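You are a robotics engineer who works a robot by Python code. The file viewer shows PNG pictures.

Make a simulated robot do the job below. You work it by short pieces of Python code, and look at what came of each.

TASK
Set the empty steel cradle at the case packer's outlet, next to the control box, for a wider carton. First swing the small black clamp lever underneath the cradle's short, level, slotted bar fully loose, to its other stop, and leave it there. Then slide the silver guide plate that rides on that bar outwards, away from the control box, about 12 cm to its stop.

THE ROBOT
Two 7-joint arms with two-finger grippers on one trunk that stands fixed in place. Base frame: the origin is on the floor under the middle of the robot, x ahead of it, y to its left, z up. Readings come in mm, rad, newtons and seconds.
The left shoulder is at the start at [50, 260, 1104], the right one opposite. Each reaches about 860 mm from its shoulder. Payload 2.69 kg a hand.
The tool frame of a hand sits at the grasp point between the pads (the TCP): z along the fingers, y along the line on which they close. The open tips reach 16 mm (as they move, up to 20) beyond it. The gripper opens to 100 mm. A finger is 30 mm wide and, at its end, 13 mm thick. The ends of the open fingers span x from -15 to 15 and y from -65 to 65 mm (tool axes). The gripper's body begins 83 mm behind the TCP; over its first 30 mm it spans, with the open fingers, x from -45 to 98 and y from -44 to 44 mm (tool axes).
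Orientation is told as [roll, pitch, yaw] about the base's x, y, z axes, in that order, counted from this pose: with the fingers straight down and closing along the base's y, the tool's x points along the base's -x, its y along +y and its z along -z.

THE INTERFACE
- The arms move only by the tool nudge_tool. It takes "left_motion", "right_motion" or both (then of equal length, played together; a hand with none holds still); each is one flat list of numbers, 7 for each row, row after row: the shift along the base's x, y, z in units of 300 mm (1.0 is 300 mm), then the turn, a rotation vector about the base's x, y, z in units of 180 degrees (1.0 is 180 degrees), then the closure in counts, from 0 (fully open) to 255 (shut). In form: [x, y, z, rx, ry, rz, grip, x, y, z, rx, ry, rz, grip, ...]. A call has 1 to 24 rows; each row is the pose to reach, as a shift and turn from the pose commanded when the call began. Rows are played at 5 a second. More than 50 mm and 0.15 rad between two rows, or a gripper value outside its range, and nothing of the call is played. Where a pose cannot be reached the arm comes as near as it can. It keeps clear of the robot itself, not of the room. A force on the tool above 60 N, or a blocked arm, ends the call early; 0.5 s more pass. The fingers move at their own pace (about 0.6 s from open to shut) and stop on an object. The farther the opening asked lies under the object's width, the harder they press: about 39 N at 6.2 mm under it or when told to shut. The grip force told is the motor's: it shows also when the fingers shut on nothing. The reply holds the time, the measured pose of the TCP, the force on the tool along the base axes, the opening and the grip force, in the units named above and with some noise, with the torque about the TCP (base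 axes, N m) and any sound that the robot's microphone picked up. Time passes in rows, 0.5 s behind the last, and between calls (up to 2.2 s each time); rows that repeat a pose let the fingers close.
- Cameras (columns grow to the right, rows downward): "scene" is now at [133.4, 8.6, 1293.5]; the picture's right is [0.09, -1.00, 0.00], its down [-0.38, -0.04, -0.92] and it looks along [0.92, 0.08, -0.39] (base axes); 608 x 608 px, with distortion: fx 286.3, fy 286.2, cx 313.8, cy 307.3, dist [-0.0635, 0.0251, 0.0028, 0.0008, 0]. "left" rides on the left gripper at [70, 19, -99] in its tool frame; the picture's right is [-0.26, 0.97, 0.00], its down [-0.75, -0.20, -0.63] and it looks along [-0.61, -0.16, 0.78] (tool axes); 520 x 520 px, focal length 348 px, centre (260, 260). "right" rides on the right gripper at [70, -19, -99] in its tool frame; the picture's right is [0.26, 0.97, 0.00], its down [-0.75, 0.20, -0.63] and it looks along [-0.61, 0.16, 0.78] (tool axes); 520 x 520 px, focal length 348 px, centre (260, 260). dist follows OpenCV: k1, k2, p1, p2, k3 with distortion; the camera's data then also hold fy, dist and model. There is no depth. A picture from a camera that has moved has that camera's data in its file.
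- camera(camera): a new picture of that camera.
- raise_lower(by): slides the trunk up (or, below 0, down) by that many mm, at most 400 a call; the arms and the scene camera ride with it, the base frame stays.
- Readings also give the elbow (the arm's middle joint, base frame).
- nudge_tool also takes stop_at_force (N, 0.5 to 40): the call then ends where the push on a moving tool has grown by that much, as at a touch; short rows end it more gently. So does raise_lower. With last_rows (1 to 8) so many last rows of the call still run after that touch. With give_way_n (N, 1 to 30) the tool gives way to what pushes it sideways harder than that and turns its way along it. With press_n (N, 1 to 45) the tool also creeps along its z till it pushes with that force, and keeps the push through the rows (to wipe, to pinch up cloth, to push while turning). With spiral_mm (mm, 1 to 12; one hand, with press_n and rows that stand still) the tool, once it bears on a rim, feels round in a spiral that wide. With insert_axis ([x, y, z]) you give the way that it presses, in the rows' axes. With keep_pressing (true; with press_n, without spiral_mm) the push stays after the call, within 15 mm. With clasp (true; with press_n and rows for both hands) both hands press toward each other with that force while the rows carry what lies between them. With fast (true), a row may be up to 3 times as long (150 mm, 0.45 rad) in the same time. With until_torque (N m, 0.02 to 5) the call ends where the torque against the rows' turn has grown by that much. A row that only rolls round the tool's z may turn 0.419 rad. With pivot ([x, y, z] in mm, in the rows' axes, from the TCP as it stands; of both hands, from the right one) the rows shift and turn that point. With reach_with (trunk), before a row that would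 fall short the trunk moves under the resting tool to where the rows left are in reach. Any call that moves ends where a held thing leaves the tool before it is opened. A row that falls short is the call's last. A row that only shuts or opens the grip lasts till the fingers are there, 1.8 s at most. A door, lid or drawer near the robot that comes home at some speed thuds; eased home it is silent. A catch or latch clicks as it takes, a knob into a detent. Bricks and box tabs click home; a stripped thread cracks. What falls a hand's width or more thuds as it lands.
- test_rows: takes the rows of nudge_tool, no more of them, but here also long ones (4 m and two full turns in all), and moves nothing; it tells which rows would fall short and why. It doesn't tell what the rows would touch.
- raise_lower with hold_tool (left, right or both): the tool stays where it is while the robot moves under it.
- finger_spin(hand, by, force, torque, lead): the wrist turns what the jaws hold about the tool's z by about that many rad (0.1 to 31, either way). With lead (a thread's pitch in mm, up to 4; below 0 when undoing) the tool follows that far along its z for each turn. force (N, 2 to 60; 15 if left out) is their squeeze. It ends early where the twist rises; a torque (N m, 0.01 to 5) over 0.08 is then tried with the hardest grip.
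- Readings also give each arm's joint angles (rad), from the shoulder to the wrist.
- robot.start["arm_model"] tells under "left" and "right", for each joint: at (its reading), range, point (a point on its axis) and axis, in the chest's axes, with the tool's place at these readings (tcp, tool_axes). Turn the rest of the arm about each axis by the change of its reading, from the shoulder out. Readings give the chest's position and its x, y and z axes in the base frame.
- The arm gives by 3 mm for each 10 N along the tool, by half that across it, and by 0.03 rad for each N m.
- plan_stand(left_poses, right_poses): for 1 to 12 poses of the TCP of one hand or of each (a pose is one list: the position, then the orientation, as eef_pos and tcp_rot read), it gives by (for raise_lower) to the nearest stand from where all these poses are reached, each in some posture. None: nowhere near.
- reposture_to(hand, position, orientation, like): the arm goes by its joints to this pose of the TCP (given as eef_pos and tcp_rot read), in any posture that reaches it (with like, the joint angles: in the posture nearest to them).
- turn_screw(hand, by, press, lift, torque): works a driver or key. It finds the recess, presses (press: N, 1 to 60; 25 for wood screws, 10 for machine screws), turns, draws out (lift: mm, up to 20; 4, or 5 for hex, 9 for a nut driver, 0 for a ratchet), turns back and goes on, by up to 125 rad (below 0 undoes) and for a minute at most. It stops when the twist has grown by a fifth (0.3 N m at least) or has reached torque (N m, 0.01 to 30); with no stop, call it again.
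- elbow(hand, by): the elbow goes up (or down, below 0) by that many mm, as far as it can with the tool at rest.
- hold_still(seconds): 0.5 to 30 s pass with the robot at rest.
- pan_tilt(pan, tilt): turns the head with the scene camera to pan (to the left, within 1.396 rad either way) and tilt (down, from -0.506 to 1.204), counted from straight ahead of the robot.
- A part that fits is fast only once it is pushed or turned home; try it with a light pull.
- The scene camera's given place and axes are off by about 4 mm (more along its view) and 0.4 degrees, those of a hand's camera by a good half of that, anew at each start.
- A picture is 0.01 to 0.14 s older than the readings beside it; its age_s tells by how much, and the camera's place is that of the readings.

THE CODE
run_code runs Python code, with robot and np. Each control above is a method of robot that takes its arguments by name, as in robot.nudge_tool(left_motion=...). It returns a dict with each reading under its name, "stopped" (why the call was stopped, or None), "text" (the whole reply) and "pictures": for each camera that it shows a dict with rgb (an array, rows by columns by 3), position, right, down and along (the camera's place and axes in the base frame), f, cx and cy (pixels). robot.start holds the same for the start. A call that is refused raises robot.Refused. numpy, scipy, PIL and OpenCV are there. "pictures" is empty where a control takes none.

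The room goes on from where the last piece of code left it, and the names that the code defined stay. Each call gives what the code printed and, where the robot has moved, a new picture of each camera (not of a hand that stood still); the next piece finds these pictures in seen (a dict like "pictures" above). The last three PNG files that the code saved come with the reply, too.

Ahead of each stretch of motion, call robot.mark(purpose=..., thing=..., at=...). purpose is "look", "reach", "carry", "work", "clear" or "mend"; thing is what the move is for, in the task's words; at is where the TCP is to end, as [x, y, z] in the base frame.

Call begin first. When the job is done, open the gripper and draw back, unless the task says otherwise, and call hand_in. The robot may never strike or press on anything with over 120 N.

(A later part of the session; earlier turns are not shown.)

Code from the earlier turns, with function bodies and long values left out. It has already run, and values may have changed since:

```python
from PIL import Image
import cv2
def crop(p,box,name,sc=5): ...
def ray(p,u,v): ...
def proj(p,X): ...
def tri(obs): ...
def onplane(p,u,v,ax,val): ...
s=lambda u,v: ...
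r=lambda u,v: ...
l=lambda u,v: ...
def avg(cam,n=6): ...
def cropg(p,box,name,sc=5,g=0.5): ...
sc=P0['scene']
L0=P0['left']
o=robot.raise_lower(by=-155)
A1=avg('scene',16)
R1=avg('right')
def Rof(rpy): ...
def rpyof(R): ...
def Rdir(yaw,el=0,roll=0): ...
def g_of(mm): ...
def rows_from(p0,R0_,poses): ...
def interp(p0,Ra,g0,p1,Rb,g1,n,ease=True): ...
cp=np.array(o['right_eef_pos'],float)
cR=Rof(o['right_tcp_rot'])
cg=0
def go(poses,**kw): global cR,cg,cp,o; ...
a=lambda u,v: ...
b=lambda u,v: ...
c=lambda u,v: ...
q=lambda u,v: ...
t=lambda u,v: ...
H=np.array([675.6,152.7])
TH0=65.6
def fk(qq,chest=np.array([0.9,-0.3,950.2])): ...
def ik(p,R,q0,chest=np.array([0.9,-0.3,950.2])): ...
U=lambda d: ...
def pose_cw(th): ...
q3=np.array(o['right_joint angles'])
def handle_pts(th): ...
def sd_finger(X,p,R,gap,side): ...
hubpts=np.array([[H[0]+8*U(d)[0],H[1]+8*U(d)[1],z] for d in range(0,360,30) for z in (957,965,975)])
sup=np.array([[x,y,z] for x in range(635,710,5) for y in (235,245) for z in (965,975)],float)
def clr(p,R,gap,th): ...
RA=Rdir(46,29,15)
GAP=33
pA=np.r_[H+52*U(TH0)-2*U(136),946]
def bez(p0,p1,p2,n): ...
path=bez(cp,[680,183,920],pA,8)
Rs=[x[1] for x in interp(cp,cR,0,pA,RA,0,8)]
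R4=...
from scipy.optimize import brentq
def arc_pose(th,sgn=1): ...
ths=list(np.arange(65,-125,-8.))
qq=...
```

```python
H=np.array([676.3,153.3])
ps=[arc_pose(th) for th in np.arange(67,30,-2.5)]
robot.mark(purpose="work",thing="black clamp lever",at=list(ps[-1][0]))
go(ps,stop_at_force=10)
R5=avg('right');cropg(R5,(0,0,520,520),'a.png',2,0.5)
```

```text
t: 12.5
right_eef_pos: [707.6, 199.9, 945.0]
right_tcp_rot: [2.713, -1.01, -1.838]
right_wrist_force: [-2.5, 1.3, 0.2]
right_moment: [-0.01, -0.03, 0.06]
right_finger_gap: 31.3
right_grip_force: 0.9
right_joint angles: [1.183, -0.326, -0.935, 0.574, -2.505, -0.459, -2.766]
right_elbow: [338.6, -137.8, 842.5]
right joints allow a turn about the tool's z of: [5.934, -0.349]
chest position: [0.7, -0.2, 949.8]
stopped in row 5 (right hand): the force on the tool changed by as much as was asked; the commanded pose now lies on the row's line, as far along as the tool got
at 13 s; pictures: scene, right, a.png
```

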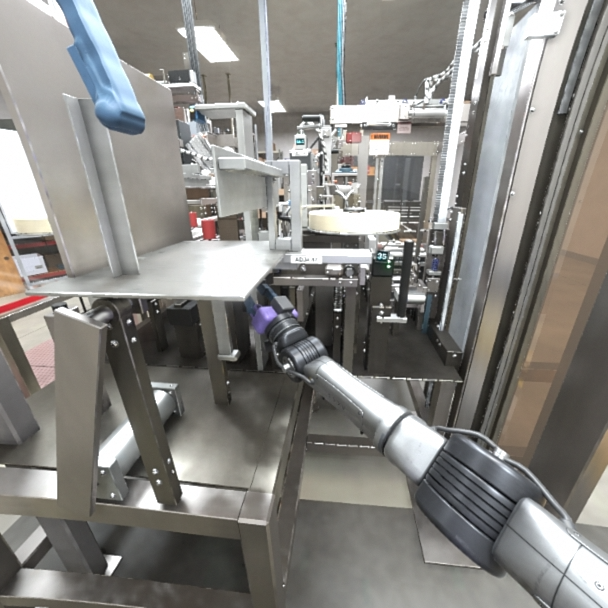

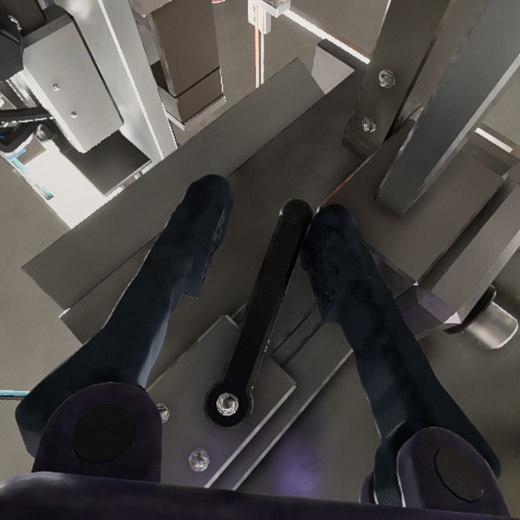

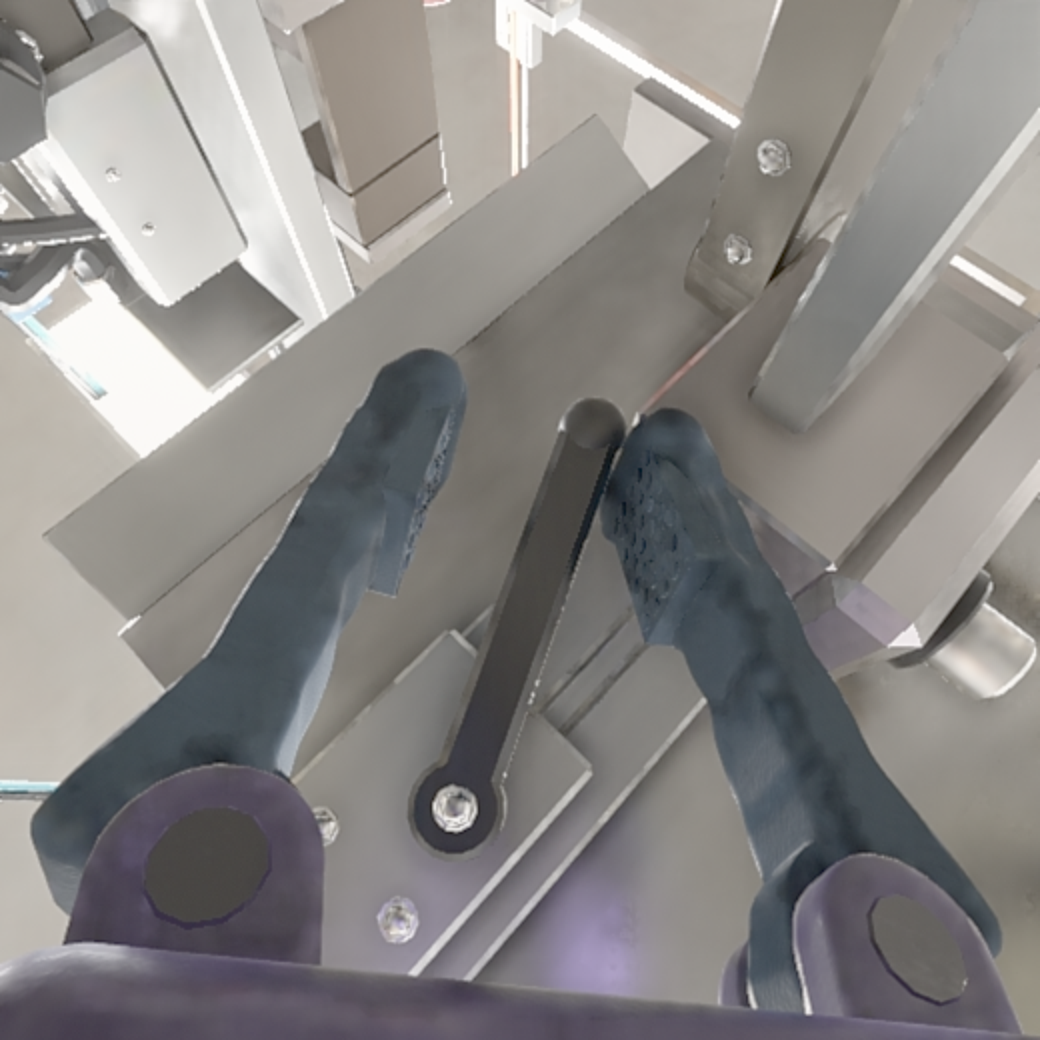

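```python
def ang(p,tip,hub):
    T=onplane(p,*tip,2,951.3);Hh=onplane(p,*hub,2,959);d=T-Hh
    return T,Hh,round(float(np.degrees(np.arctan2(d[1],d[0]))),1),round(float(np.hypot(*d[:2])),1)
print(ang(R4,(281.5,199.5),(211,384)));print(ang(R5,(296.5,214.5),(227,404)))
def arc2(th):
    R=Rdir(46,np.interp(th,[66,120],[29,38]),np.interp(th,[66,85],[8,3]))
    z=np.interp(th,[66,90,120,150],[944,940,944,950])
    rho=np.interp(th,[66,90,130],[54,50,54])
    off=(R@np.array([-8,-(GAP/2+6),3]))[:2]
    def P(al): return np.r_[H+rho*U(th-al)-off,z]
    X,rr=handle_pts(th)
    al=brentq(lambda al:(sd_finger(X,P(al),R,GAP,-1)-5).min(),0,70)
    return P(al),R,cg
qq=np.array(o['right_joint angles'])
for th in np.arange(66,250,10.):
  try:
    p,R,g=arc2(th);qq,e=ik(p,R,qq);print(th,p.round(),{k:(tuple(map(float,v)) if isinstance(v,tuple) else float(v)) for k,v in clr(p,R,GAP,th).items()},qq.round(2),round(e,1))
  except Exception as e: print(th,e)
```

```text
(array([707.1, 220.3, 951.3]), array([678.2, 154. , 959. ]), 66.4, 72.3)
(array([707.8, 220.4, 951.3]), array([679. , 154.3, 959. ]), 66.5, 72.1)
66.0 [692. 213. 944.] {'L': (16.9, 73.0), 'R': (-0.0, 48.0), 'hub': 23.5, 'sup': -0.1} [ 1.13 -0.35 -0.87  0.65 -2.54 -0.41 -2.96] 0.0
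76.0 [684. 216. 942.] {'L': (12.9, 73.0), 'R': (-0.0, 48.0), 'hub': 24.1, 'sup': 2.8} [ 1.09 -0.37 -0.81  0.65 -2.64 -0.44 -2.98] 0.0
86.0 [676. 218. 941.] {'L': (10.0, 73.0), 'R': (0.0, 48.0), 'hub': 23.7, 'sup': 5.4} [ 1.05 -0.38 -0.76  0.67 -2.75 -0.45 -2.98] 2.7
96.0 [668. 220. 941.] {'L': (8.1, 73.0), 'R': (-0.0, 50.0), 'hub': 24.6, 'sup': 4.8} [ 1.03 -0.38 -0.76  0.7  -2.77 -0.47 -2.98] 4.9
106.0 [660. 222. 942.] {'L': (7.1, 73.0), 'R': (0.0, 50.0), 'hub': 26.2, 'sup': 3.4} [ 1.01 -0.38 -0.76  0.72 -2.78 -0.49 -2.98] 7.0
116.0 [652. 222. 943.] {'L': (7.5, 73.0), 'R': (-0.0, 53.0), 'hub': 28.3, 'sup': 2.0} [ 0.99 -0.38 -0.75  0.74 -2.8  -0.51 -2.98] 8.6
126.0 [645. 222. 945.] {'L': (9.0, 73.0), 'R': (-0.0, 56.0), 'hub': 30.7, 'sup': 0.7} [ 0.96 -0.38 -0.73  0.79 -2.84 -0.5  -2.98] 8.7
136.0 [638. 219. 947.] {'L': (11.2, 73.0), 'R': (0.0, 58.0), 'hub': 32.9, 'sup': 3.2} [ 0.94 -0.38 -0.72  0.81 -2.84 -0.49 -2.98] 8.6
146.0 [631. 216. 949.] {'L': (14.6, 73.0), 'R': (0.0, 58.0), 'hub': 34.7, 'sup': 7.2} [ 0.92 -0.37 -0.73  0.86 -2.84 -0.47 -2.98] 10.1
156.0 [625. 210. 950.] {'L': (19.3, 73.0), 'R': (0.0, 46.0), 'hub': 37.3, 'sup': 13.0} [ 0.89 -0.34 -0.73  0.93 -2.84 -0.44 -2.98] 11.5
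166.0 [619. 205. 950.] {'L': (25.0, 73.0), 'R': (0.0, 48.0), 'hub': 37.6, 'sup': 18.9} [ 0.87 -0.32 -0.74  0.99 -2.84 -0.41 -2.98] 12.4
176.0 [614. 197. 950.] {'L': (30.9, 73.0), 'R': (-0.0, 50.0), 'hub': 36.5, 'sup': 25.9} [ 0.85 -0.3  -0.74  1.04 -2.84 -0.39 -2.98] 12.8
186.0 [610. 189. 950.] {'L': (36.8, 73.0), 'R': (-0.0, 56.0), 'hub': 34.1, 'sup': 33.6} [ 0.82 -0.27 -0.74  1.1  -2.84 -0.37 -2.98] 12.7
196.0 [608. 179. 950.] {'L': (42.0, 73.0), 'R': (-0.0, 60.0), 'hub': 30.2, 'sup': 42.1} [ 0.8  -0.25 -0.74  1.15 -2.84 -0.34 -2.98] 12.0
206.0 [607. 168. 950.] {'L': (46.3, 73.0), 'R': (-0.0, 63.0), 'hub': 27.0, 'sup': 50.2} [ 0.79 -0.22 -0.73  1.19 -2.84 -0.32 -2.98] 10.5
216.0 [609. 157. 950.] {'L': (49.1, 73.0), 'R': (-0.0, 68.0), 'hub': 23.9, 'sup': 57.5} [ 0.77 -0.2  -0.72  1.23 -2.84 -0.31 -2.98] 8.3
226.0 [613. 145. 950.] {'L': (50.5, 73.0), 'R': (-0.0, 70.0), 'hub': 22.7, 'sup': 64.4} [ 0.77 -0.18 -0.71  1.25 -2.84 -0.3  -2.98] 5.3
236.0 [619. 136. 950.] {'L': (46.3, 26.0), 'R': (0.0, 36.0), 'hub': 23.7, 'sup': 69.9} [ 0.77 -0.17 -0.7   1.25 -2.84 -0.3  -2.98] 2.4
246.0 [624. 132. 950.] {'L': (44.3, 20.0), 'R': (0.0, 36.0), 'hub': 24.1, 'sup': 72.8} [ 0.77 -0.17 -0.7   1.24 -2.84 -0.31 -2.98] 0.6
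at 13 s; pictures: none, as the robot has not moved
```

```python
print('post corner',tri([t(681,249),(R4,385,203),(R5,400,215)]),tri([t(648,225),(R4,361,186),(R5,375,198)]))
print('sup far low',tri([t(570,240),b(650,205),(R4,304,194)]))
print('plate corner',tri([t(745,378),b(895,362),(R4,442,307),(R5,459,321)]))
def arc2(th):
    R=Rdir(np.interp(th,[66,100,150],[47,50,52]),np.interp(th,[66,100,150],[29,32,38]),np.interp(th,[66,85],[11,8]))
    z=np.interp(th,[66,90,125,160],[943,942,943,950])
    rho=np.interp(th,[66,90,120,150],[48,46,50,54])
    off=(R@np.array([-8,-(GAP/2+6),3]))[:2]
    def P(al): return np.r_[H+rho*U(th-al)-off,z]
    X,rr=handle_pts(th)
    al=brentq(lambda al:(sd_finger(X,P(al),R,GAP,-1)-5).min(),0,70)
    return P(al),R,cg
qq=np.array(o['right_joint angles'])
for th in np.arange(66,250,10.):
    p,R,g=arc2(th);qq,e=ik(p,R,qq);print(th,p.round(),{k:(tuple(map(float,v)) if isinstance(v,tuple) else float(v)) for k,v in clr(p,R,GAP,th).items()},(p+R@[8,30,16]).round(),round(e,1))
print(robot.test_rows(right_motion=rows_from(cp,cR,[arc2(th) for th in np.arange(66,250,10.)]))['text'])
```

```text
post corner (array([679.5, 259.9, 968.6]), [0.3, 0.7, 0.7]) (array([692.2, 257.8, 966. ]), [0.1, 0.7, 0.6])
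sup far low (array([706.2, 236.5, 965.5]), [0.4, 1.1, 0.9])
plate corner (array([635.1, 236.8, 969.4]), [2.4, 1.0, 1.1, 1.3])
66.0 [687. 207. 943.] {'L': (18.2, 73.0), 'R': (-0.0, 46.0), 'hub': 22.2, 'sup': 3.0} [674. 240. 949.] 0.0
76.0 [680. 211. 943.] {'L': (13.5, 73.0), 'R': (0.0, 46.0), 'hub': 22.6, 'sup': 1.8} [667. 243. 948.] 0.0
86.0 [673. 213. 942.] {'L': (9.4, 73.0), 'R': (0.0, 46.0), 'hub': 22.2, 'sup': 1.6} [660. 245. 947.] 0.0
96.0 [665. 215. 942.] {'L': (7.0, 73.0), 'R': (-0.0, 46.0), 'hub': 22.5, 'sup': 1.4} [652. 247. 947.] 0.0
106.0 [657. 216. 942.] {'L': (5.8, 73.0), 'R': (0.0, 48.0), 'hub': 24.0, 'sup': 1.4} [643. 248. 948.] 0.0
116.0 [649. 217. 943.] {'L': (5.8, 73.0), 'R': (-0.0, 50.0), 'hub': 26.2, 'sup': 1.7} [635. 248. 949.] 0.0
126.0 [640. 216. 943.] {'L': (6.9, 73.0), 'R': (-0.0, 53.0), 'hub': 29.3, 'sup': 4.7} [626. 247. 949.] 0.0
136.0 [633. 214. 945.] {'L': (8.6, 73.0), 'R': (-0.0, 56.0), 'hub': 31.6, 'sup': 8.9} [619. 245. 952.] 0.0
146.0 [626. 211. 947.] {'L': (11.6, 73.0), 'R': (-0.0, 58.0), 'hub': 34.1, 'sup': 14.9} [611. 242. 954.] 0.0
156.0 [620. 206. 949.] {'L': (15.6, 73.0), 'R': (0.0, 60.0), 'hub': 36.2, 'sup': 20.5} [605. 237. 956.] 0.0
166.0 [614. 199. 950.] {'L': (20.1, 73.0), 'R': (-0.0, 63.0), 'hub': 37.1, 'sup': 28.3} [599. 230. 957.] 0.0
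176.0 [610. 192. 950.] {'L': (25.2, 73.0), 'R': (0.0, 48.0), 'hub': 36.2, 'sup': 35.5} [594. 222. 957.] 0.0
186.0 [606. 183. 950.] {'L': (30.7, 73.0), 'R': (0.0, 53.0), 'hub': 34.7, 'sup': 42.8} [591. 214. 957.] 0.0
196.0 [605. 174. 950.] {'L': (36.2, 73.0), 'R': (0.0, 56.0), 'hub': 32.4, 'sup': 50.1} [589. 205. 957.] 0.0
206.0 [604. 164. 950.] {'L': (41.0, 73.0), 'R': (-0.0, 58.0), 'hub': 29.4, 'sup': 57.8} [589. 195. 957.] 0.0
216.0 [606. 154. 950.] {'L': (45.0, 73.0), 'R': (0.0, 63.0), 'hub': 26.0, 'sup': 65.4} [591. 185. 957.] 0.0
226.0 [610. 143. 950.] {'L': (47.8, 73.0), 'R': (-0.0, 66.0), 'hub': 24.0, 'sup': 71.7} [595. 174. 957.] 0.0
236.0 [617. 134. 950.] {'L': (49.1, 36.0), 'R': (-0.0, 68.0), 'hub': 23.5, 'sup': 77.0} [602. 164. 957.] 0.0
246.0 [623. 127. 950.] {'L': (46.1, 26.0), 'R': (-0.0, 36.0), 'hub': 24.0, 'sup': 80.4} [608. 158. 957.] 0.0
every row is in reach
at 13 s; pictures: scene
```

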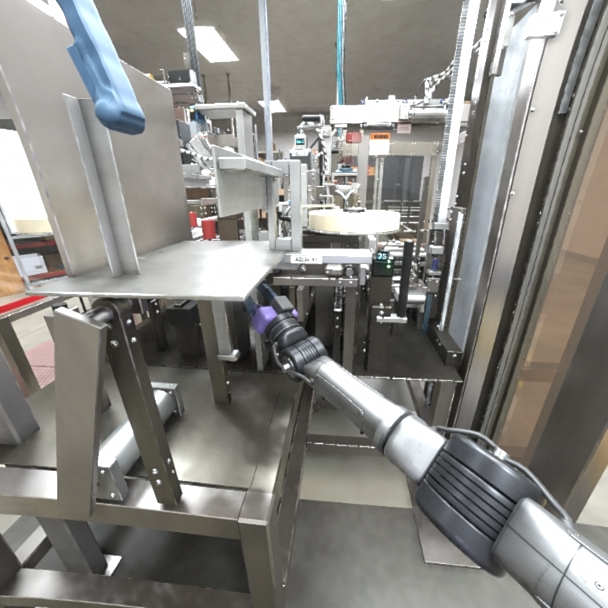

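```python
sup=np.array([[x,y,z] for x in range(635,710,5) for y in (236,245) for z in (965.5,975)],float)
def arc2(th):
    R=Rdir(np.interp(th,[66,90,150],[54,62,62]),np.interp(th,[66,100,150],[29,30,36]),np.interp(th,[66,85],[3,-3]))
    z=np.interp(th,[66,90,125,160],[945,945,945,950])
    rho=np.interp(th,[66,90,120,150],[52,50,52,56])
    off=(R@np.array([-8,-(GAP/2+6),3]))[:2]
    def P(al): return np.r_[H+rho*U(th-al)-off,z]
    X,rr=handle_pts(th)
    al=brentq(lambda al:(sd_finger(X,P(al),R,GAP,-1)-5).min(),0,70)
    return P(al),R,cg
qq=np.array(o['right_joint angles'])
for th in np.arange(66,250,10.):
    p,R,g=arc2(th);qq,e=ik(p,R,qq);print(th,p.round(),{k:(tuple(map(float,v)) if isinstance(v,tuple) else float(v)) for k,v in clr(p,R,GAP,th).items()},(p+R@[8,30,16]).round(),(p+R@[98,44,-83]).round(),qq.round(2),round(e,1))
print(robot.test_rows(right_motion=rows_from(cp,cR,[arc2(th) for th in np.arange(66,250,10.)]))['text'])
```

```text
66.0 [690. 209. 945.] {'L': (18.0, 73.0), 'R': (0.0, 43.0), 'hub': 19.6, 'sup': 3.7} [675. 240. 947.] [635. 216. 821.] [ 1.21 -0.29 -1.05  0.6  -2.58 -0.5  -2.74] 0.0
76.0 [683. 211. 945.] {'L': (13.5, 73.0), 'R': (-0.0, 40.0), 'hub': 18.6, 'sup': 4.0} [668. 242. 946.] [633. 214. 819.] [ 1.22 -0.28 -1.1   0.59 -2.61 -0.54 -2.7 ] 0.0
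86.0 [677. 213. 945.] {'L': (9.0, 73.0), 'R': (-0.0, 40.0), 'hub': 16.9, 'sup': 4.6} [660. 243. 945.] [632. 212. 817.] [ 1.24 -0.27 -1.14  0.59 -2.63 -0.58 -2.67] 0.0
96.0 [669. 214. 945.] {'L': (5.7, 73.0), 'R': (-0.0, 40.0), 'hub': 16.2, 'sup': 4.2} [652. 245. 945.] [625. 213. 817.] [ 1.23 -0.25 -1.15  0.62 -2.63 -0.58 -2.66] 0.0
106.0 [662. 216. 945.] {'L': (3.5, 73.0), 'R': (0.0, 43.0), 'hub': 16.2, 'sup': 3.9} [644. 247. 945.] [618. 217. 816.] [ 1.21 -0.25 -1.13  0.66 -2.63 -0.57 -2.69] 0.0
116.0 [654. 217. 945.] {'L': (2.8, 73.0), 'R': (0.0, 46.0), 'hub': 17.6, 'sup': 3.8} [636. 248. 945.] [611. 220. 816.] [ 1.18 -0.24 -1.11  0.7  -2.62 -0.57 -2.73] 0.0
126.0 [645. 217. 945.] {'L': (4.0, 73.0), 'R': (0.0, 48.0), 'hub': 20.7, 'sup': 4.8} [628. 247. 946.] [604. 222. 816.] [ 1.15 -0.23 -1.09  0.75 -2.62 -0.56 -2.77] 0.0
136.0 [637. 216. 947.] {'L': (6.0, 73.0), 'R': (0.0, 50.0), 'hub': 24.0, 'sup': 8.5} [620. 246. 948.] [597. 224. 817.] [ 1.12 -0.22 -1.07  0.8  -2.62 -0.56 -2.8 ] 0.0
146.0 [629. 214. 948.] {'L': (9.6, 73.0), 'R': (0.0, 56.0), 'hub': 28.3, 'sup': 15.1} [612. 244. 950.] [591. 224. 818.] [ 1.1  -0.21 -1.06  0.84 -2.62 -0.56 -2.83] 0.0
156.0 [622. 209. 949.] {'L': (14.1, 73.0), 'R': (0.0, 58.0), 'hub': 32.4, 'sup': 21.4} [605. 240. 951.] [584. 220. 820.] [ 1.07 -0.19 -1.04  0.9  -2.62 -0.53 -2.85] 0.0
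166.0 [617. 204. 950.] {'L': (19.1, 73.0), 'R': (-0.0, 43.0), 'hub': 35.8, 'sup': 26.2} [599. 234. 952.] [578. 215. 820.] [ 1.05 -0.17 -1.03  0.96 -2.62 -0.51 -2.87] 0.0
176.0 [612. 197. 950.] {'L': (25.1, 73.0), 'R': (0.0, 48.0), 'hub': 38.6, 'sup': 32.2} [594. 228. 952.] [574. 208. 820.] [ 1.03 -0.14 -1.03  1.02 -2.61 -0.48 -2.88] 0.0
186.0 [608. 190. 950.] {'L': (31.6, 73.0), 'R': (-0.0, 50.0), 'hub': 39.4, 'sup': 39.4} [590. 220. 952.] [569. 201. 820.] [ 1.01 -0.12 -1.02  1.07 -2.61 -0.46 -2.89] 0.0
196.0 [604. 181. 950.] {'L': (38.2, 73.0), 'R': (0.0, 56.0), 'hub': 37.8, 'sup': 48.3} [587. 212. 952.] [566. 192. 820.] [ 1.   -0.09 -1.02  1.12 -2.61 -0.45 -2.89] 0.0
206.0 [602. 171. 950.] {'L': (44.1, 73.0), 'R': (0.0, 60.0), 'hub': 34.4, 'sup': 56.6} [585. 201. 952.] [564. 182. 820.] [ 0.98 -0.06 -1.01  1.16 -2.61 -0.43 -2.89] 0.0
216.0 [603. 160. 950.] {'L': (49.0, 73.0), 'R': (0.0, 68.0), 'hub': 30.5, 'sup': 65.1} [585. 190. 952.] [564. 171. 820.] [ 0.98 -0.02 -1.01  1.19 -2.6  -0.43 -2.88] 0.0
226.0 [606. 147. 950.] {'L': (52.1, 73.0), 'R': (0.0, 73.0), 'hub': 26.7, 'sup': 73.8} [588. 178. 952.] [567. 158. 820.] [ 0.98  0.01 -1.01  1.21 -2.6  -0.43 -2.87] 0.0
236.0 [612. 134. 950.] {'L': (52.0, 73.0), 'R': (0.0, 73.0), 'hub': 24.5, 'sup': 81.8} [595. 164. 952.] [574. 145. 820.] [ 0.99  0.04 -1.02  1.21 -2.6  -0.45 -2.84] 0.0
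246.0 [622. 123. 950.] {'L': (47.3, 30.0), 'R': (-0.0, 73.0), 'hub': 25.0, 'sup': 87.3} [605. 154. 952.] [584. 134. 820.] [ 1.01  0.06 -1.03  1.19 -2.6  -0.47 -2.81] 0.0
every row is in reach
at 13 s; pictures: scene
```

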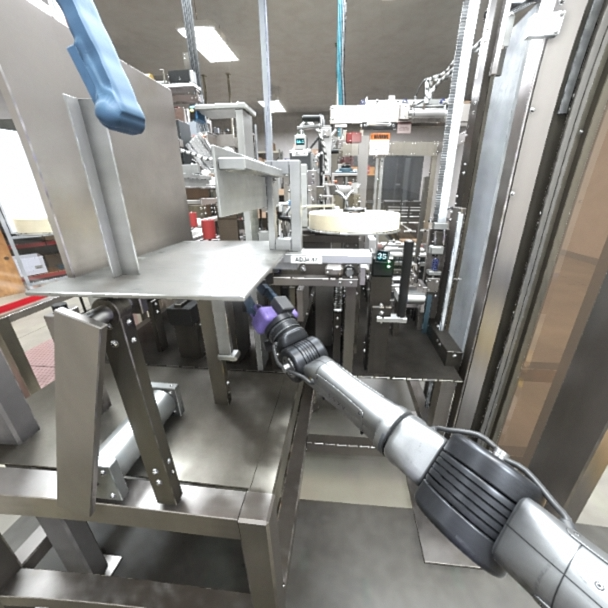

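```python
print('foot',tri([(R1,364,322),c(305,535)]))
print('leg bottom',tri([(R1,355,272),c(277,735),(sc,235,445)]))
print('far post bolt',tri([t(659,63),(R4,372,67),(R5,387,78)]))
print(proj(A1,[[680,260,900],[680,285,900],[680,260,700],[680,285,700]]))
cropg(R1,(320,240,400,360),'a.png',8,0.6)
```

```text
foot (array([724.2, 267.3, 768.9]), [12.5, 12.5])
leg bottom (array([738.5, 304.7, 585.2]), [5.1, 0.7, 4.8])
far post bolt (array([723.2, 297.4, 947. ]), [0.6, 0.5, 0.6])
[[221.34829066 308.32665011]
 [210.38179028 307.93814594]
 [231.75053136 383.90765212]
 [221.94008066 383.23960948]]
at 13 s; pictures: a.png
```

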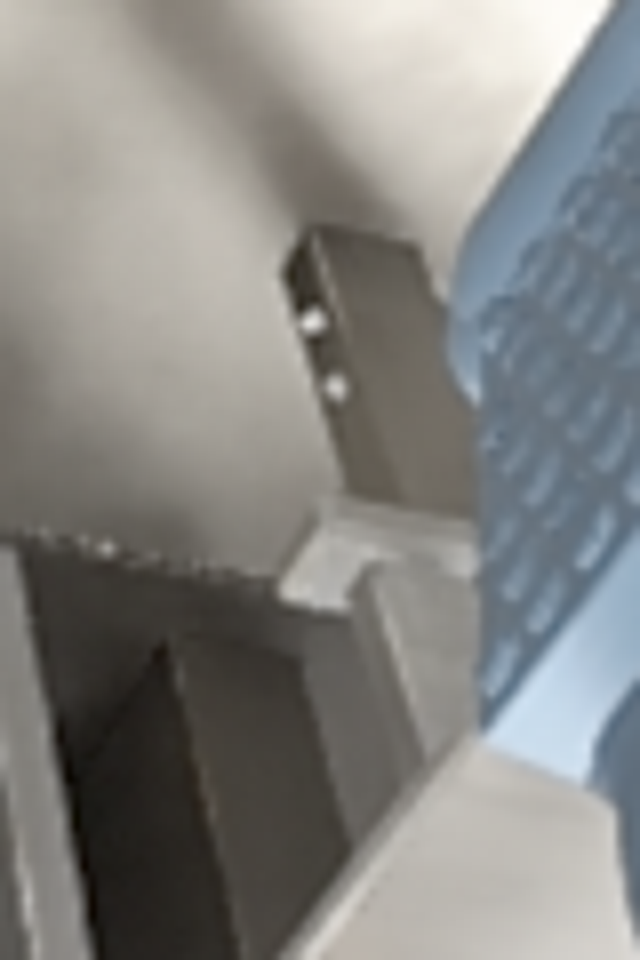

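```python
print('foot corner',tri([(R1,360,302),c(305,565)]))
p1,R1_,_=arc2(64)
ps=interp(cp,cR,cg,p1,R1_,cg,4,ease=False)+[arc2(th) for th in np.arange(68,112,3.5)]
robot.mark(purpose="work",thing="black clamp lever",at=list(ps[-1][0]))
go(ps,stop_at_force=13)
R6=avg('right');cropg(R6,(0,0,520,520),'a.png',2,0.5)
```

```text
foot corner (array([672.7, 241. , 774.2]), [2.5, 2.5])
t: 14.6
right_eef_pos: [691.8, 206.2, 944.5]
right_tcp_rot: [3.107, -1.06, -2.128]
right_wrist_force: [1.5, -2.3, -1.3]
right_moment: [0.03, 0.04, -0.03]
right_finger_gap: 31.3
right_grip_force: 1.4
right_joint angles: [1.251, -0.274, -1.15, 0.557, -2.499, -0.557, -2.728]
right_elbow: [347.5, -152.6, 859.0]
right joints allow a turn about the tool's z of: [5.76, -0.349]
chest position: [0.3, -0.1, 948.7]
stopped in row 8 (right hand): the force on the tool changed by as much as was asked; the commanded pose now lies on the row's line, as far along as the tool got
at 15 s; pictures: scene, right, a.png
```

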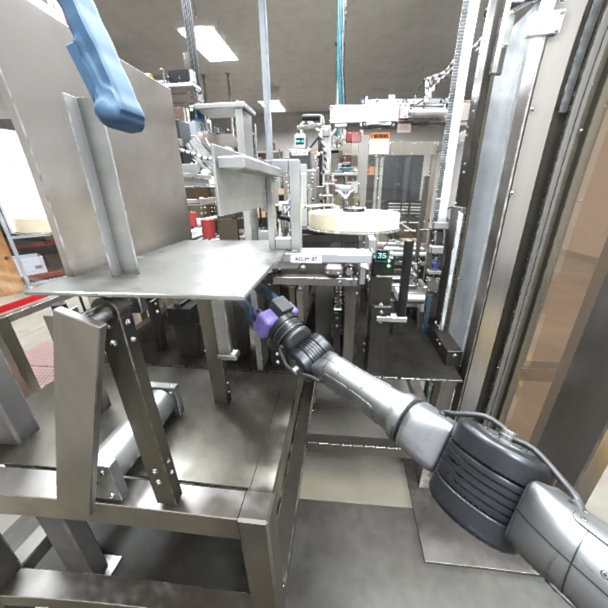

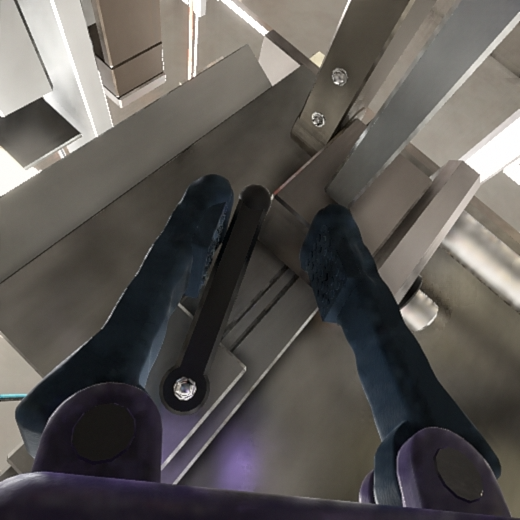

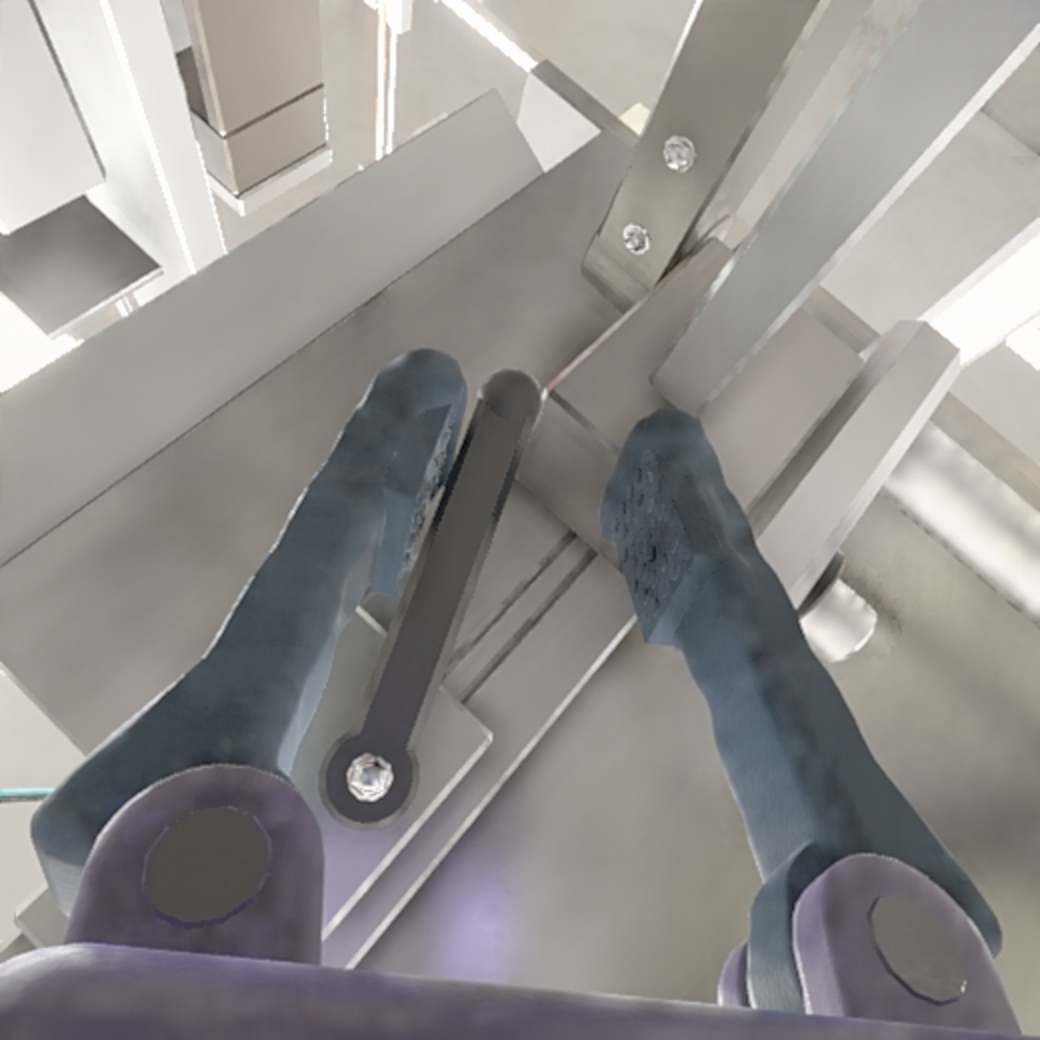

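```python
print(ang(R6,(254.5,200),(184.5,388)))
def ortho(p,z,name=None,x0=600,x1=780,y0=70,y1=250,res=0.2,g=0.5):
    xs=np.arange(x1,x0,-res);ys=np.arange(y1,y0,-res)
    Yg,Xg=np.meshgrid(ys,xs);uv=proj(p,np.c_[Xg.ravel(),Yg.ravel(),np.full(Xg.size,z)]).reshape(*Xg.shape,2).astype(np.float32)
    im=cv2.remap(p['rgb'].astype(np.float32),uv[...,0],uv[...,1],cv2.INTER_CUBIC)
    im=(255*(np.clip(im,0,255)/255)**g).astype(np.uint8)
    if name: Image.fromarray(im).save(name)
    return im
ims=[ortho(p,951.3,x0=690,x1=725,y0=200,y1=235,res=0.1) for p in (R4,R5,R6)]
ims2=[ortho(p,959,x0=660,x1=695,y0=135,y1=170,res=0.1) for p in (R4,R5,R6)]
Image.fromarray(np.vstack([np.hstack(ims),np.hstack(ims2)])).save('a.png')
```

```text
(array([707.7, 220.3, 951.3]), array([678.5, 154. , 959. ]), 66.2, 72.4)
at 15 s; pictures: a.png
```

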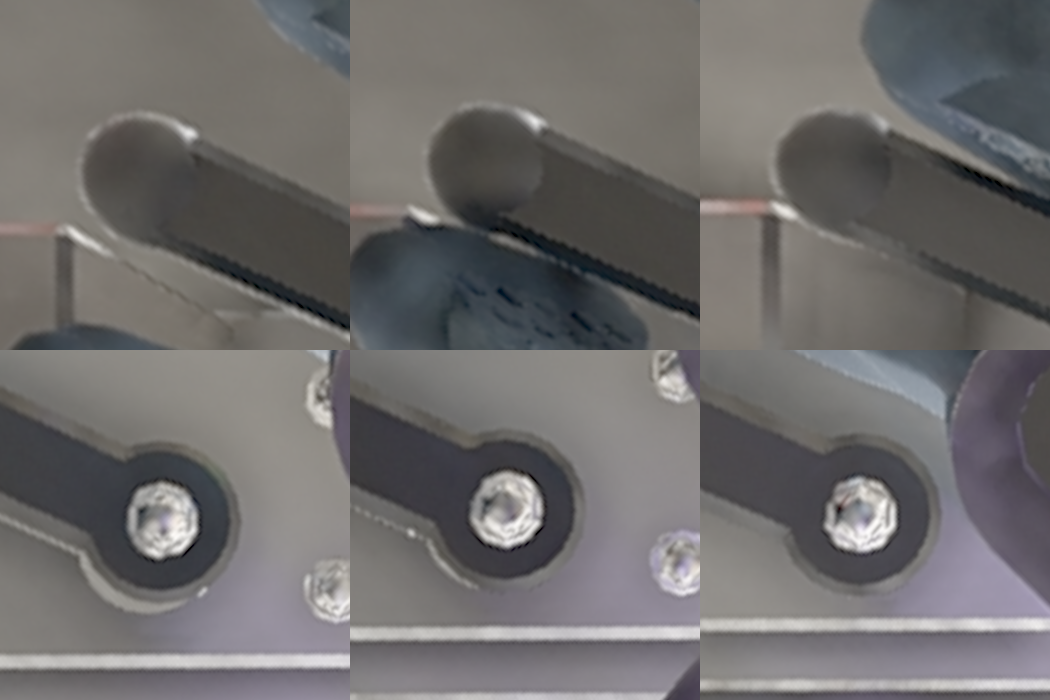

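```python
H=np.array([678.2,154.0])
n_=np.r_[U(66+90),0]
p0=cp.copy()
robot.mark(purpose="work",thing="black clamp lever",at=list(p0+3.5*n_))
go([(p0+n_*d,cR,cg) for d in (1.2,2.4,3.5)],stop_at_force=28)
R7=avg('right')
Image.fromarray(np.hstack([ortho(p,955,x0=655,x1=735,y0=130,y1=250,res=0.2) for p in (R6,R7)])).save('a.png')
```

```text
t: 15.6
right_eef_pos: [691.2, 206.0, 944.0]
right_tcp_rot: [3.109, -1.058, -2.127]
right_wrist_force: [12.2, 0.1, 3.4]
right_moment: [-0.02, 0.08, 0.04]
right_finger_gap: 31.8
right_grip_force: 5.3
right_joint angles: [1.251, -0.272, -1.152, 0.564, -2.499, -0.559, -2.728]
right_elbow: [350.1, -154.3, 856.4]
right joints allow a turn about the tool's z of: [5.934, -0.349]
chest position: [0.8, 0.2, 948.8]
at 16 s; pictures: scene, a.png
```

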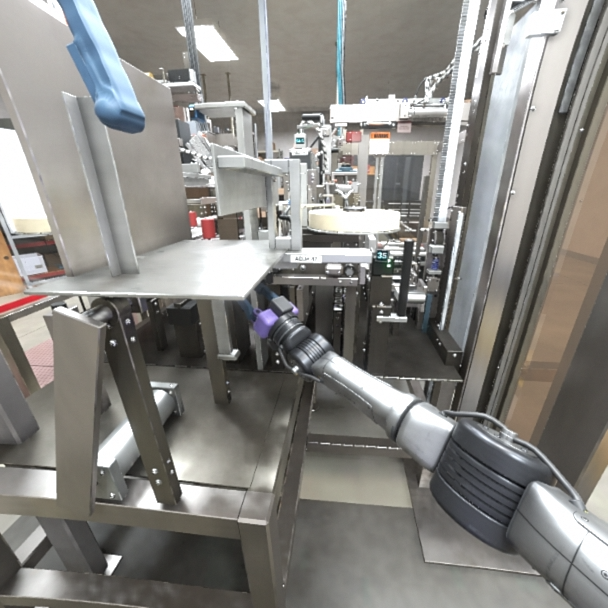

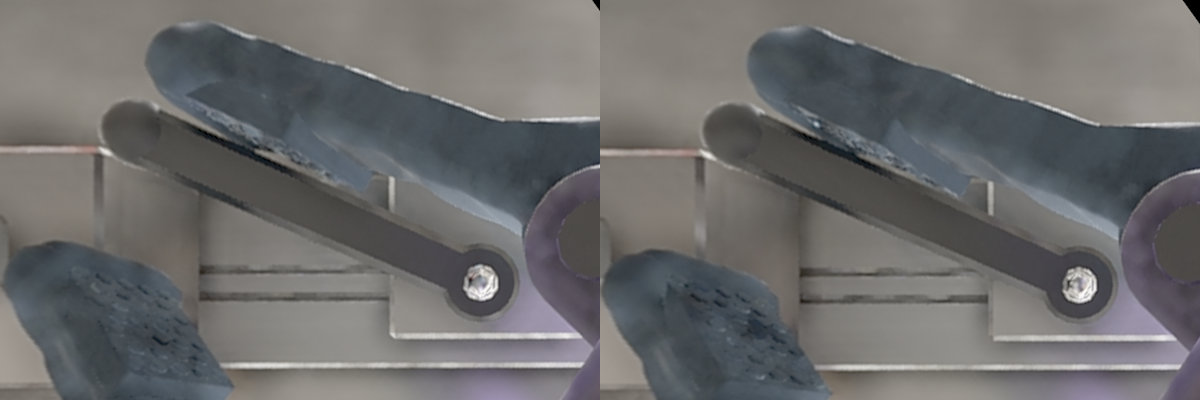

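```python
p0=cp.copy()
robot.mark(purpose="work",thing="black clamp lever",at=list(p0+6*n_))
go([(p0+n_*d,cR,cg) for d in (1.2,2.4,3.6,4.8,6)],stop_at_force=20)
R8=avg('right')
Image.fromarray(np.hstack([ortho(p,955,x0=655,x1=735,y0=130,y1=250,res=0.2) for p in (R7,R8)])).save('a.png')
```

```text
t: 16.9
right_eef_pos: [690.4, 205.7, 944.3]
right_tcp_rot: [3.103, -1.062, -2.123]
right_wrist_force: [22.7, 0.1, 5.0]
right_moment: [-0.01, 0.23, 0.11]
right_finger_gap: 33.4
right_grip_force: 10.6
right_joint angles: [1.244, -0.265, -1.143, 0.588, -2.494, -0.539, -2.744]
right_elbow: [350.5, -157.9, 857.6]
right joints allow a turn about the tool's z of: [5.934, -0.349]
chest position: [1.5, -0.2, 948.6]
at 17 s; pictures: scene, a.png
```

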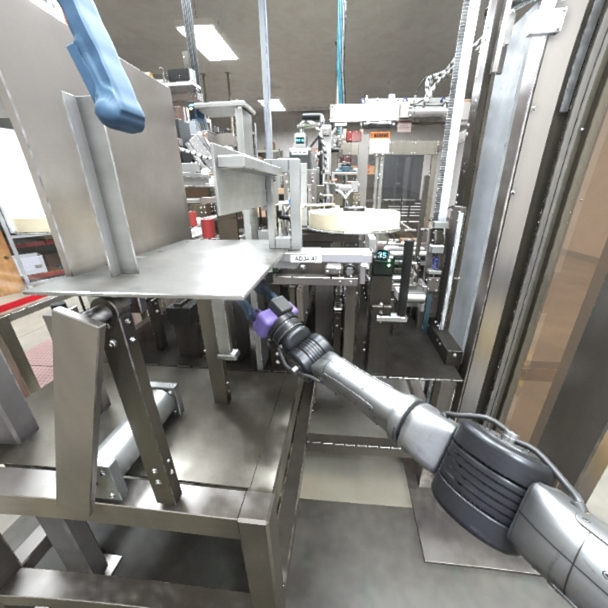

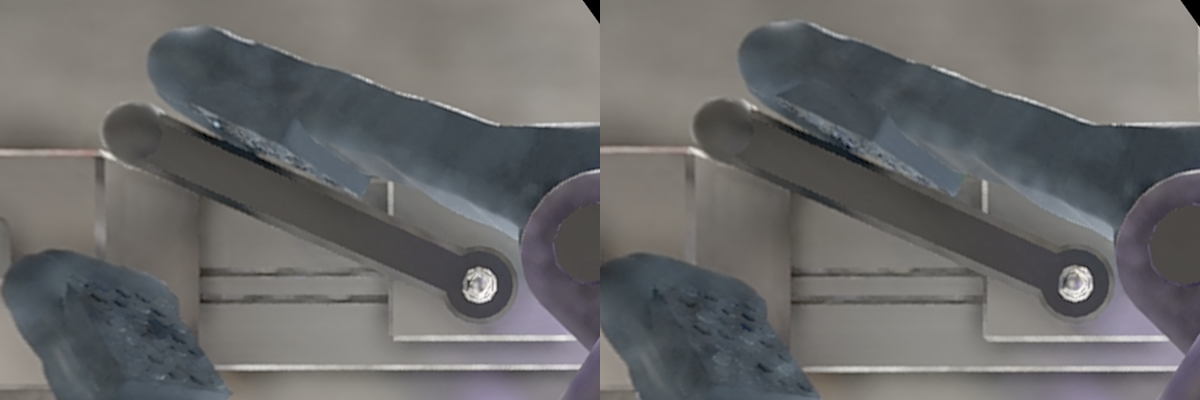

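```python
GAP=32
def arc_pose(th,sgn=1):
    R=Rdir(np.interp(th,[-60,30,66],[38,45,49]),np.interp(th,[-60,0,66],[35,28,28]),np.interp(th,[35,66],[15,7]))
    z=np.interp(th,[-60,-10,30,60],[950,946,944,946])
    rho=np.interp(th,[-30,20,50,66],[55,60,62,60])
    off=(R@np.array([-8,sgn*(GAP/2+6),3]))[:2]
    def P(al): return np.r_[H+rho*U(th+sgn*al)-off,z]
    X,rr=handle_pts(th)
    al=brentq(lambda al:(sd_finger(X,P(al),R,GAP,sgn)-5).min(),3,70)
    return P(al),R,cg
qq=np.array(o['right_joint angles'])
for th in (67,60,50,40,30,20,0,-20):
    p,R,g=arc_pose(th);qq,e=ik(p,R,qq);print(th,p.round(),{k:(tuple(map(float,v)) if isinstance(v,tuple) else float(v)) for k,v in clr(p,R,GAP,th).items()},round(e,1))
p1,R1_,_=arc_pose(67)
ps=[arc_pose(th) for th in np.arange(65.5,40,-1.5)]
robot.mark(purpose="work",thing="black clamp lever",at=list(ps[-1][0]))
go(interp(cp,cR,cg,p1,R1_,cg,4))
go(ps,stop_at_force=28)
R9=avg('right')
ortho(R9,955,'a.png')
```

```text
67 [705. 201. 946.] {'L': (0.0, 73.0), 'R': (13.8, 33.0), 'hub': 21.0, 'sup': 7.4} 0.0
60 [715. 200. 946.] {'L': (0.0, 73.0), 'R': (18.7, 40.0), 'hub': 22.2, 'sup': 8.7} 0.0
50 [725. 197. 945.] {'L': (-0.0, 48.0), 'R': (20.2, 73.0), 'hub': 21.3, 'sup': 13.9} 0.0
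40 [732. 192. 945.] {'L': (0.0, 46.0), 'R': (15.8, 73.0), 'hub': 20.0, 'sup': 21.5} 0.5
30 [737. 186. 944.] {'L': (0.0, 46.0), 'R': (12.1, 73.0), 'hub': 18.3, 'sup': 29.7} 0.9
20 [742. 179. 944.] {'L': (-0.0, 46.0), 'R': (8.4, 73.0), 'hub': 15.6, 'sup': 37.3} 0.6
0 [747. 165. 946.] {'L': (-0.0, 43.0), 'R': (2.1, 73.0), 'hub': 11.4, 'sup': 50.9} 0.0
-20 [749. 150. 947.] {'L': (-0.0, 46.0), 'R': (0.5, 73.0), 'hub': 13.7, 'sup': 64.1} 0.0
t: 17.9
right_eef_pos: [702.8, 202.0, 947.7]
right_tcp_rot: [2.953, -1.067, -2.055]
right_wrist_force: [-0.4, -0.4, 0.9]
right_moment: [0.01, 0.0, 0.01]
right_finger_gap: 30.7
right_grip_force: 0.1
right_joint angles: [1.23, -0.295, -1.061, 0.572, -2.45, -0.478, -2.813]
right_elbow: [347.9, -148.9, 852.7]
right joints allow a turn about the tool's z of: [5.934, -0.349]
chest position: [-0.0, 0.1, 949.0]
t: 21.7
right_eef_pos: [725.2, 199.2, 947.0]
right_tcp_rot: [2.773, -1.033, -1.889]
right_wrist_force: [-4.0, 7.4, 0.8]
right_moment: [-0.02, -0.01, -0.01]
right_finger_gap: 32.1
right_grip_force: 4.8
right_joint angles: [1.339, -0.426, -1.126, 0.222, -2.452, -0.625, -2.576]
right_elbow: [335.6, -109.0, 889.5]
right joints allow a turn about the tool's z of: [5.585, -0.349]
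chest position: [-0.4, 0.6, 949.1]
at 22 s; pictures: scene, right, a.png
```

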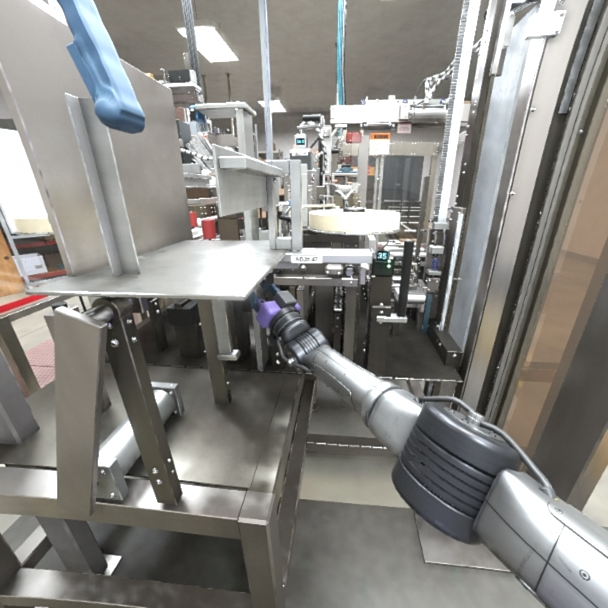

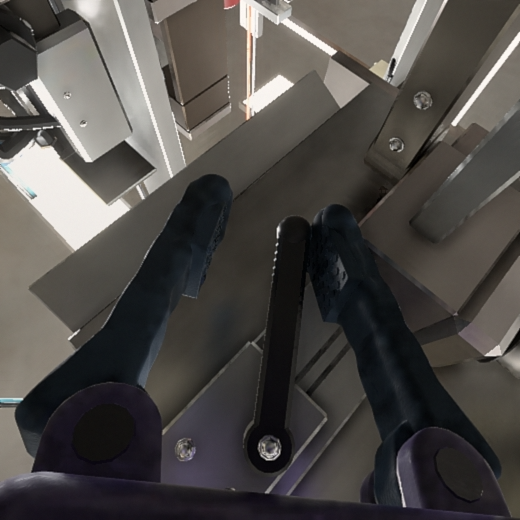

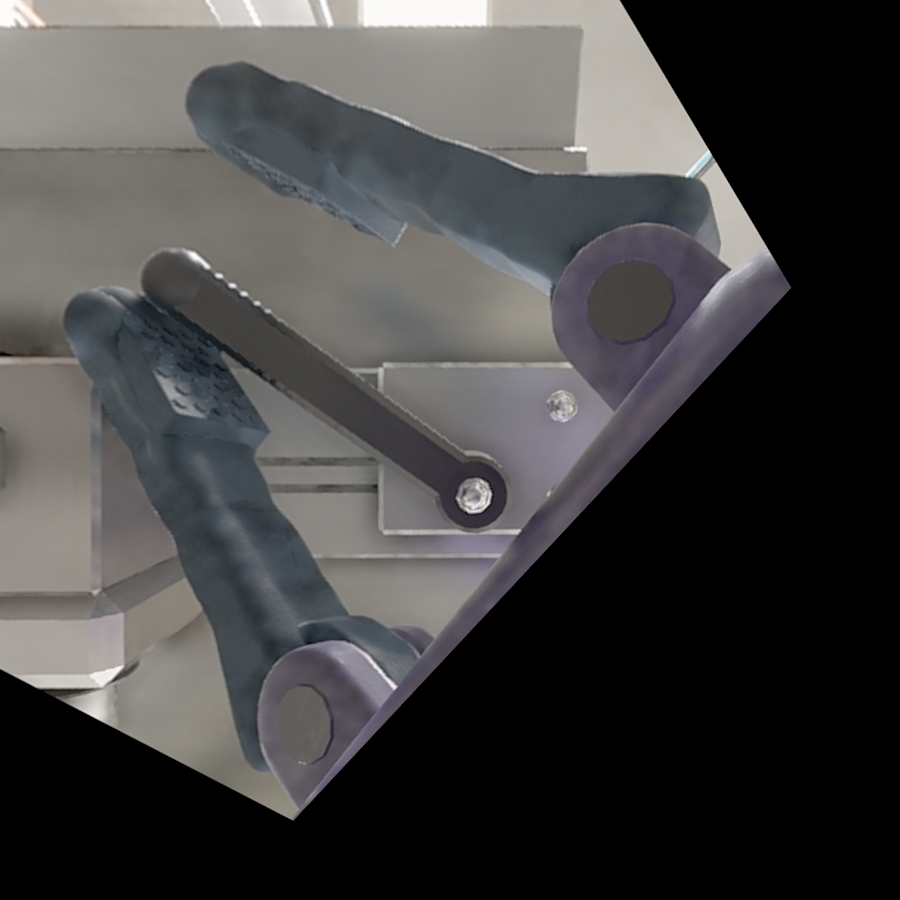

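```python
print(ang(R9,(293,230),(269,447)))
GAP=41
def arc_pose(th,sgn=1):
    R=Rdir(np.interp(th,[-60,30,66],[38,45,49]),np.interp(th,[-60,0,25,66],[35,28,26,28]),np.interp(th,[35,66],[15,7]))
    z=np.interp(th,[-60,-10,30,60],[948,944,943,945])
    rho=np.interp(th,[-30,20,50,66],[58,61,62,60])
    off=(R@np.array([-8,sgn*(GAP/2+6),3]))[:2]
    def P(al): return np.r_[H+rho*U(th+sgn*al)-off,z]
    X,rr=handle_pts(th)
    al=brentq(lambda al:(sd_finger(X,P(al),R,GAP,sgn)-5).min(),3,70)
    return P(al),R,g_of(GAP)
ps=[arc_pose(th) for th in np.arange(40,12,-3.)]
print(ps[-1][0],robot.test_rows(right_motion=rows_from(cp,cR,ps))['text'])
robot.mark(purpose="work",thing="black clamp lever",at=list(ps[-1][0]))
go(ps,stop_at_force=20)
R10=avg('right')
ortho(R10,955,'a.png')
```

```text
(array([723.5, 213.3, 951.3]), array([680.6, 155.2, 959. ]), 53.6, 72.2)
[748.49404488 172.08893451 943.425     ] every row is in reach
t: 24.3
right_eef_pos: [747.3, 173.0, 943.2]
right_tcp_rot: [2.694, -1.043, -1.853]
right_wrist_force: [-0.9, 1.7, -1.1]
right_moment: [-0.04, 0.0, -0.04]
right_finger_gap: 40.7
right_grip_force: 0.5
right_joint angles: [1.36, -0.41, -1.136, 0.171, -2.445, -0.616, -2.522]
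right_elbow: [341.0, -111.2, 894.1]
right joints allow a turn about the tool's z of: [5.585, -0.349]
chest position: [0.1, 0.2, 949.0]
at 24 s; pictures: scene, right, a.png
```

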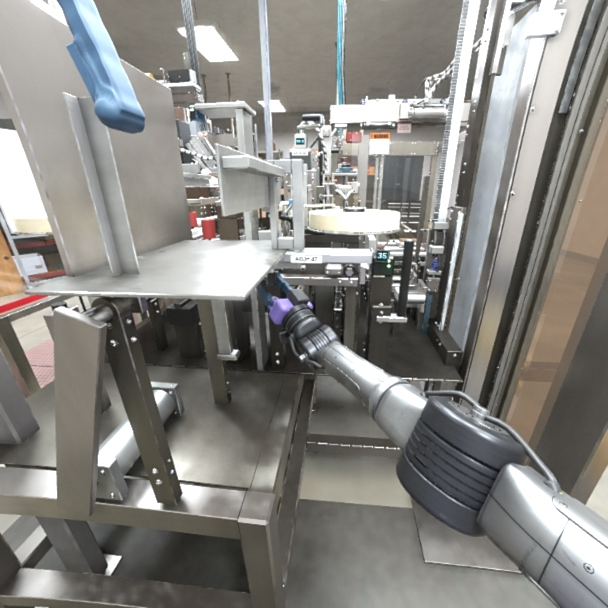

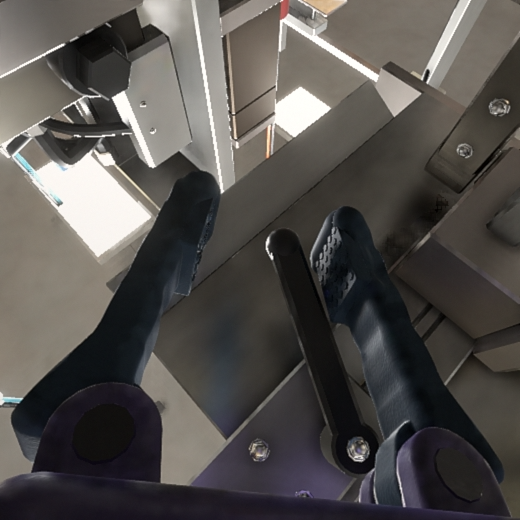

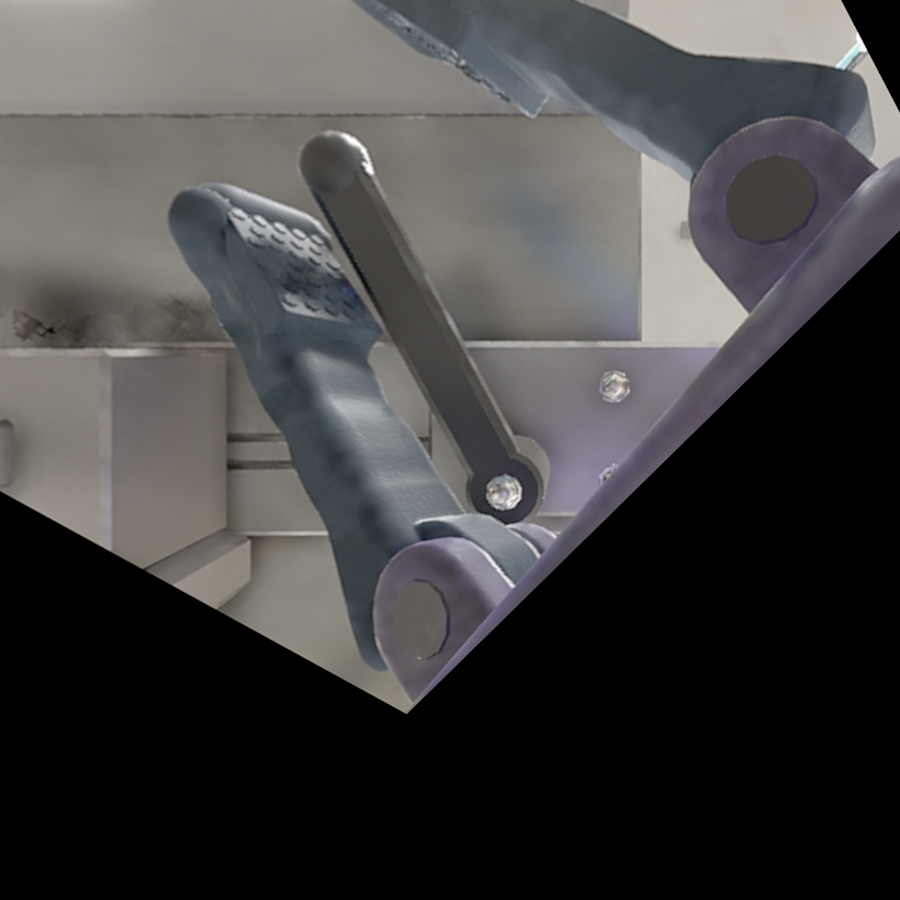

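```python
print(ang(R10,(282,245),(358,448)))
A3=avg('scene',10);L3=avg('left',8)
cropg(A3,(195,130,325,260),'a.png',8,1.0)
cropg(L3,(170,330,340,510),'b.png',6,0.9)
print('linkage',tri([(L3,377,172),(A3,101,330),(sc,131,429),(L0,344,120)]),tri([(A3,55,315),(sc,94,416),(L0,392,113)]))
print('back plate near bottom',tri([(A3,69,276),(sc,101,368)]))
print('angle top',tri([(A3,63,96),(sc,102,235)]),tri([(A3,92,100),(sc,131,233)]))
print(o['left_eef_pos'],o['left_tcp_rot'],o['left_joint angles'])
```

```text
(array([745.7, 181.3, 951.3]), array([680.7, 150. , 959. ]), 25.7, 72.1)
linkage (array([408.2, 289.5, 985.7]), [3.9, 2.5, 4.8, 3.8]) (array([ 406.7,  343.4, 1003.3]), [2.5, 2.3, 4.8])
back plate near bottom (array([ 479.6,  389.6, 1028.6]), [0.7, 0.7])
angle top (array([ 485.7,  327.1, 1240.8]), [0.6, 0.6]) (array([ 501.9,  301.2, 1240.3]), [4.6, 4.6])
[319.5, 200.9, 1188.9] [-0.002, 0.0, 0.002] [2.948, 0.487, -2.136, 1.4, -0.469, 2.012, -2.328]
at 24 s; pictures: a.png, b.png
```

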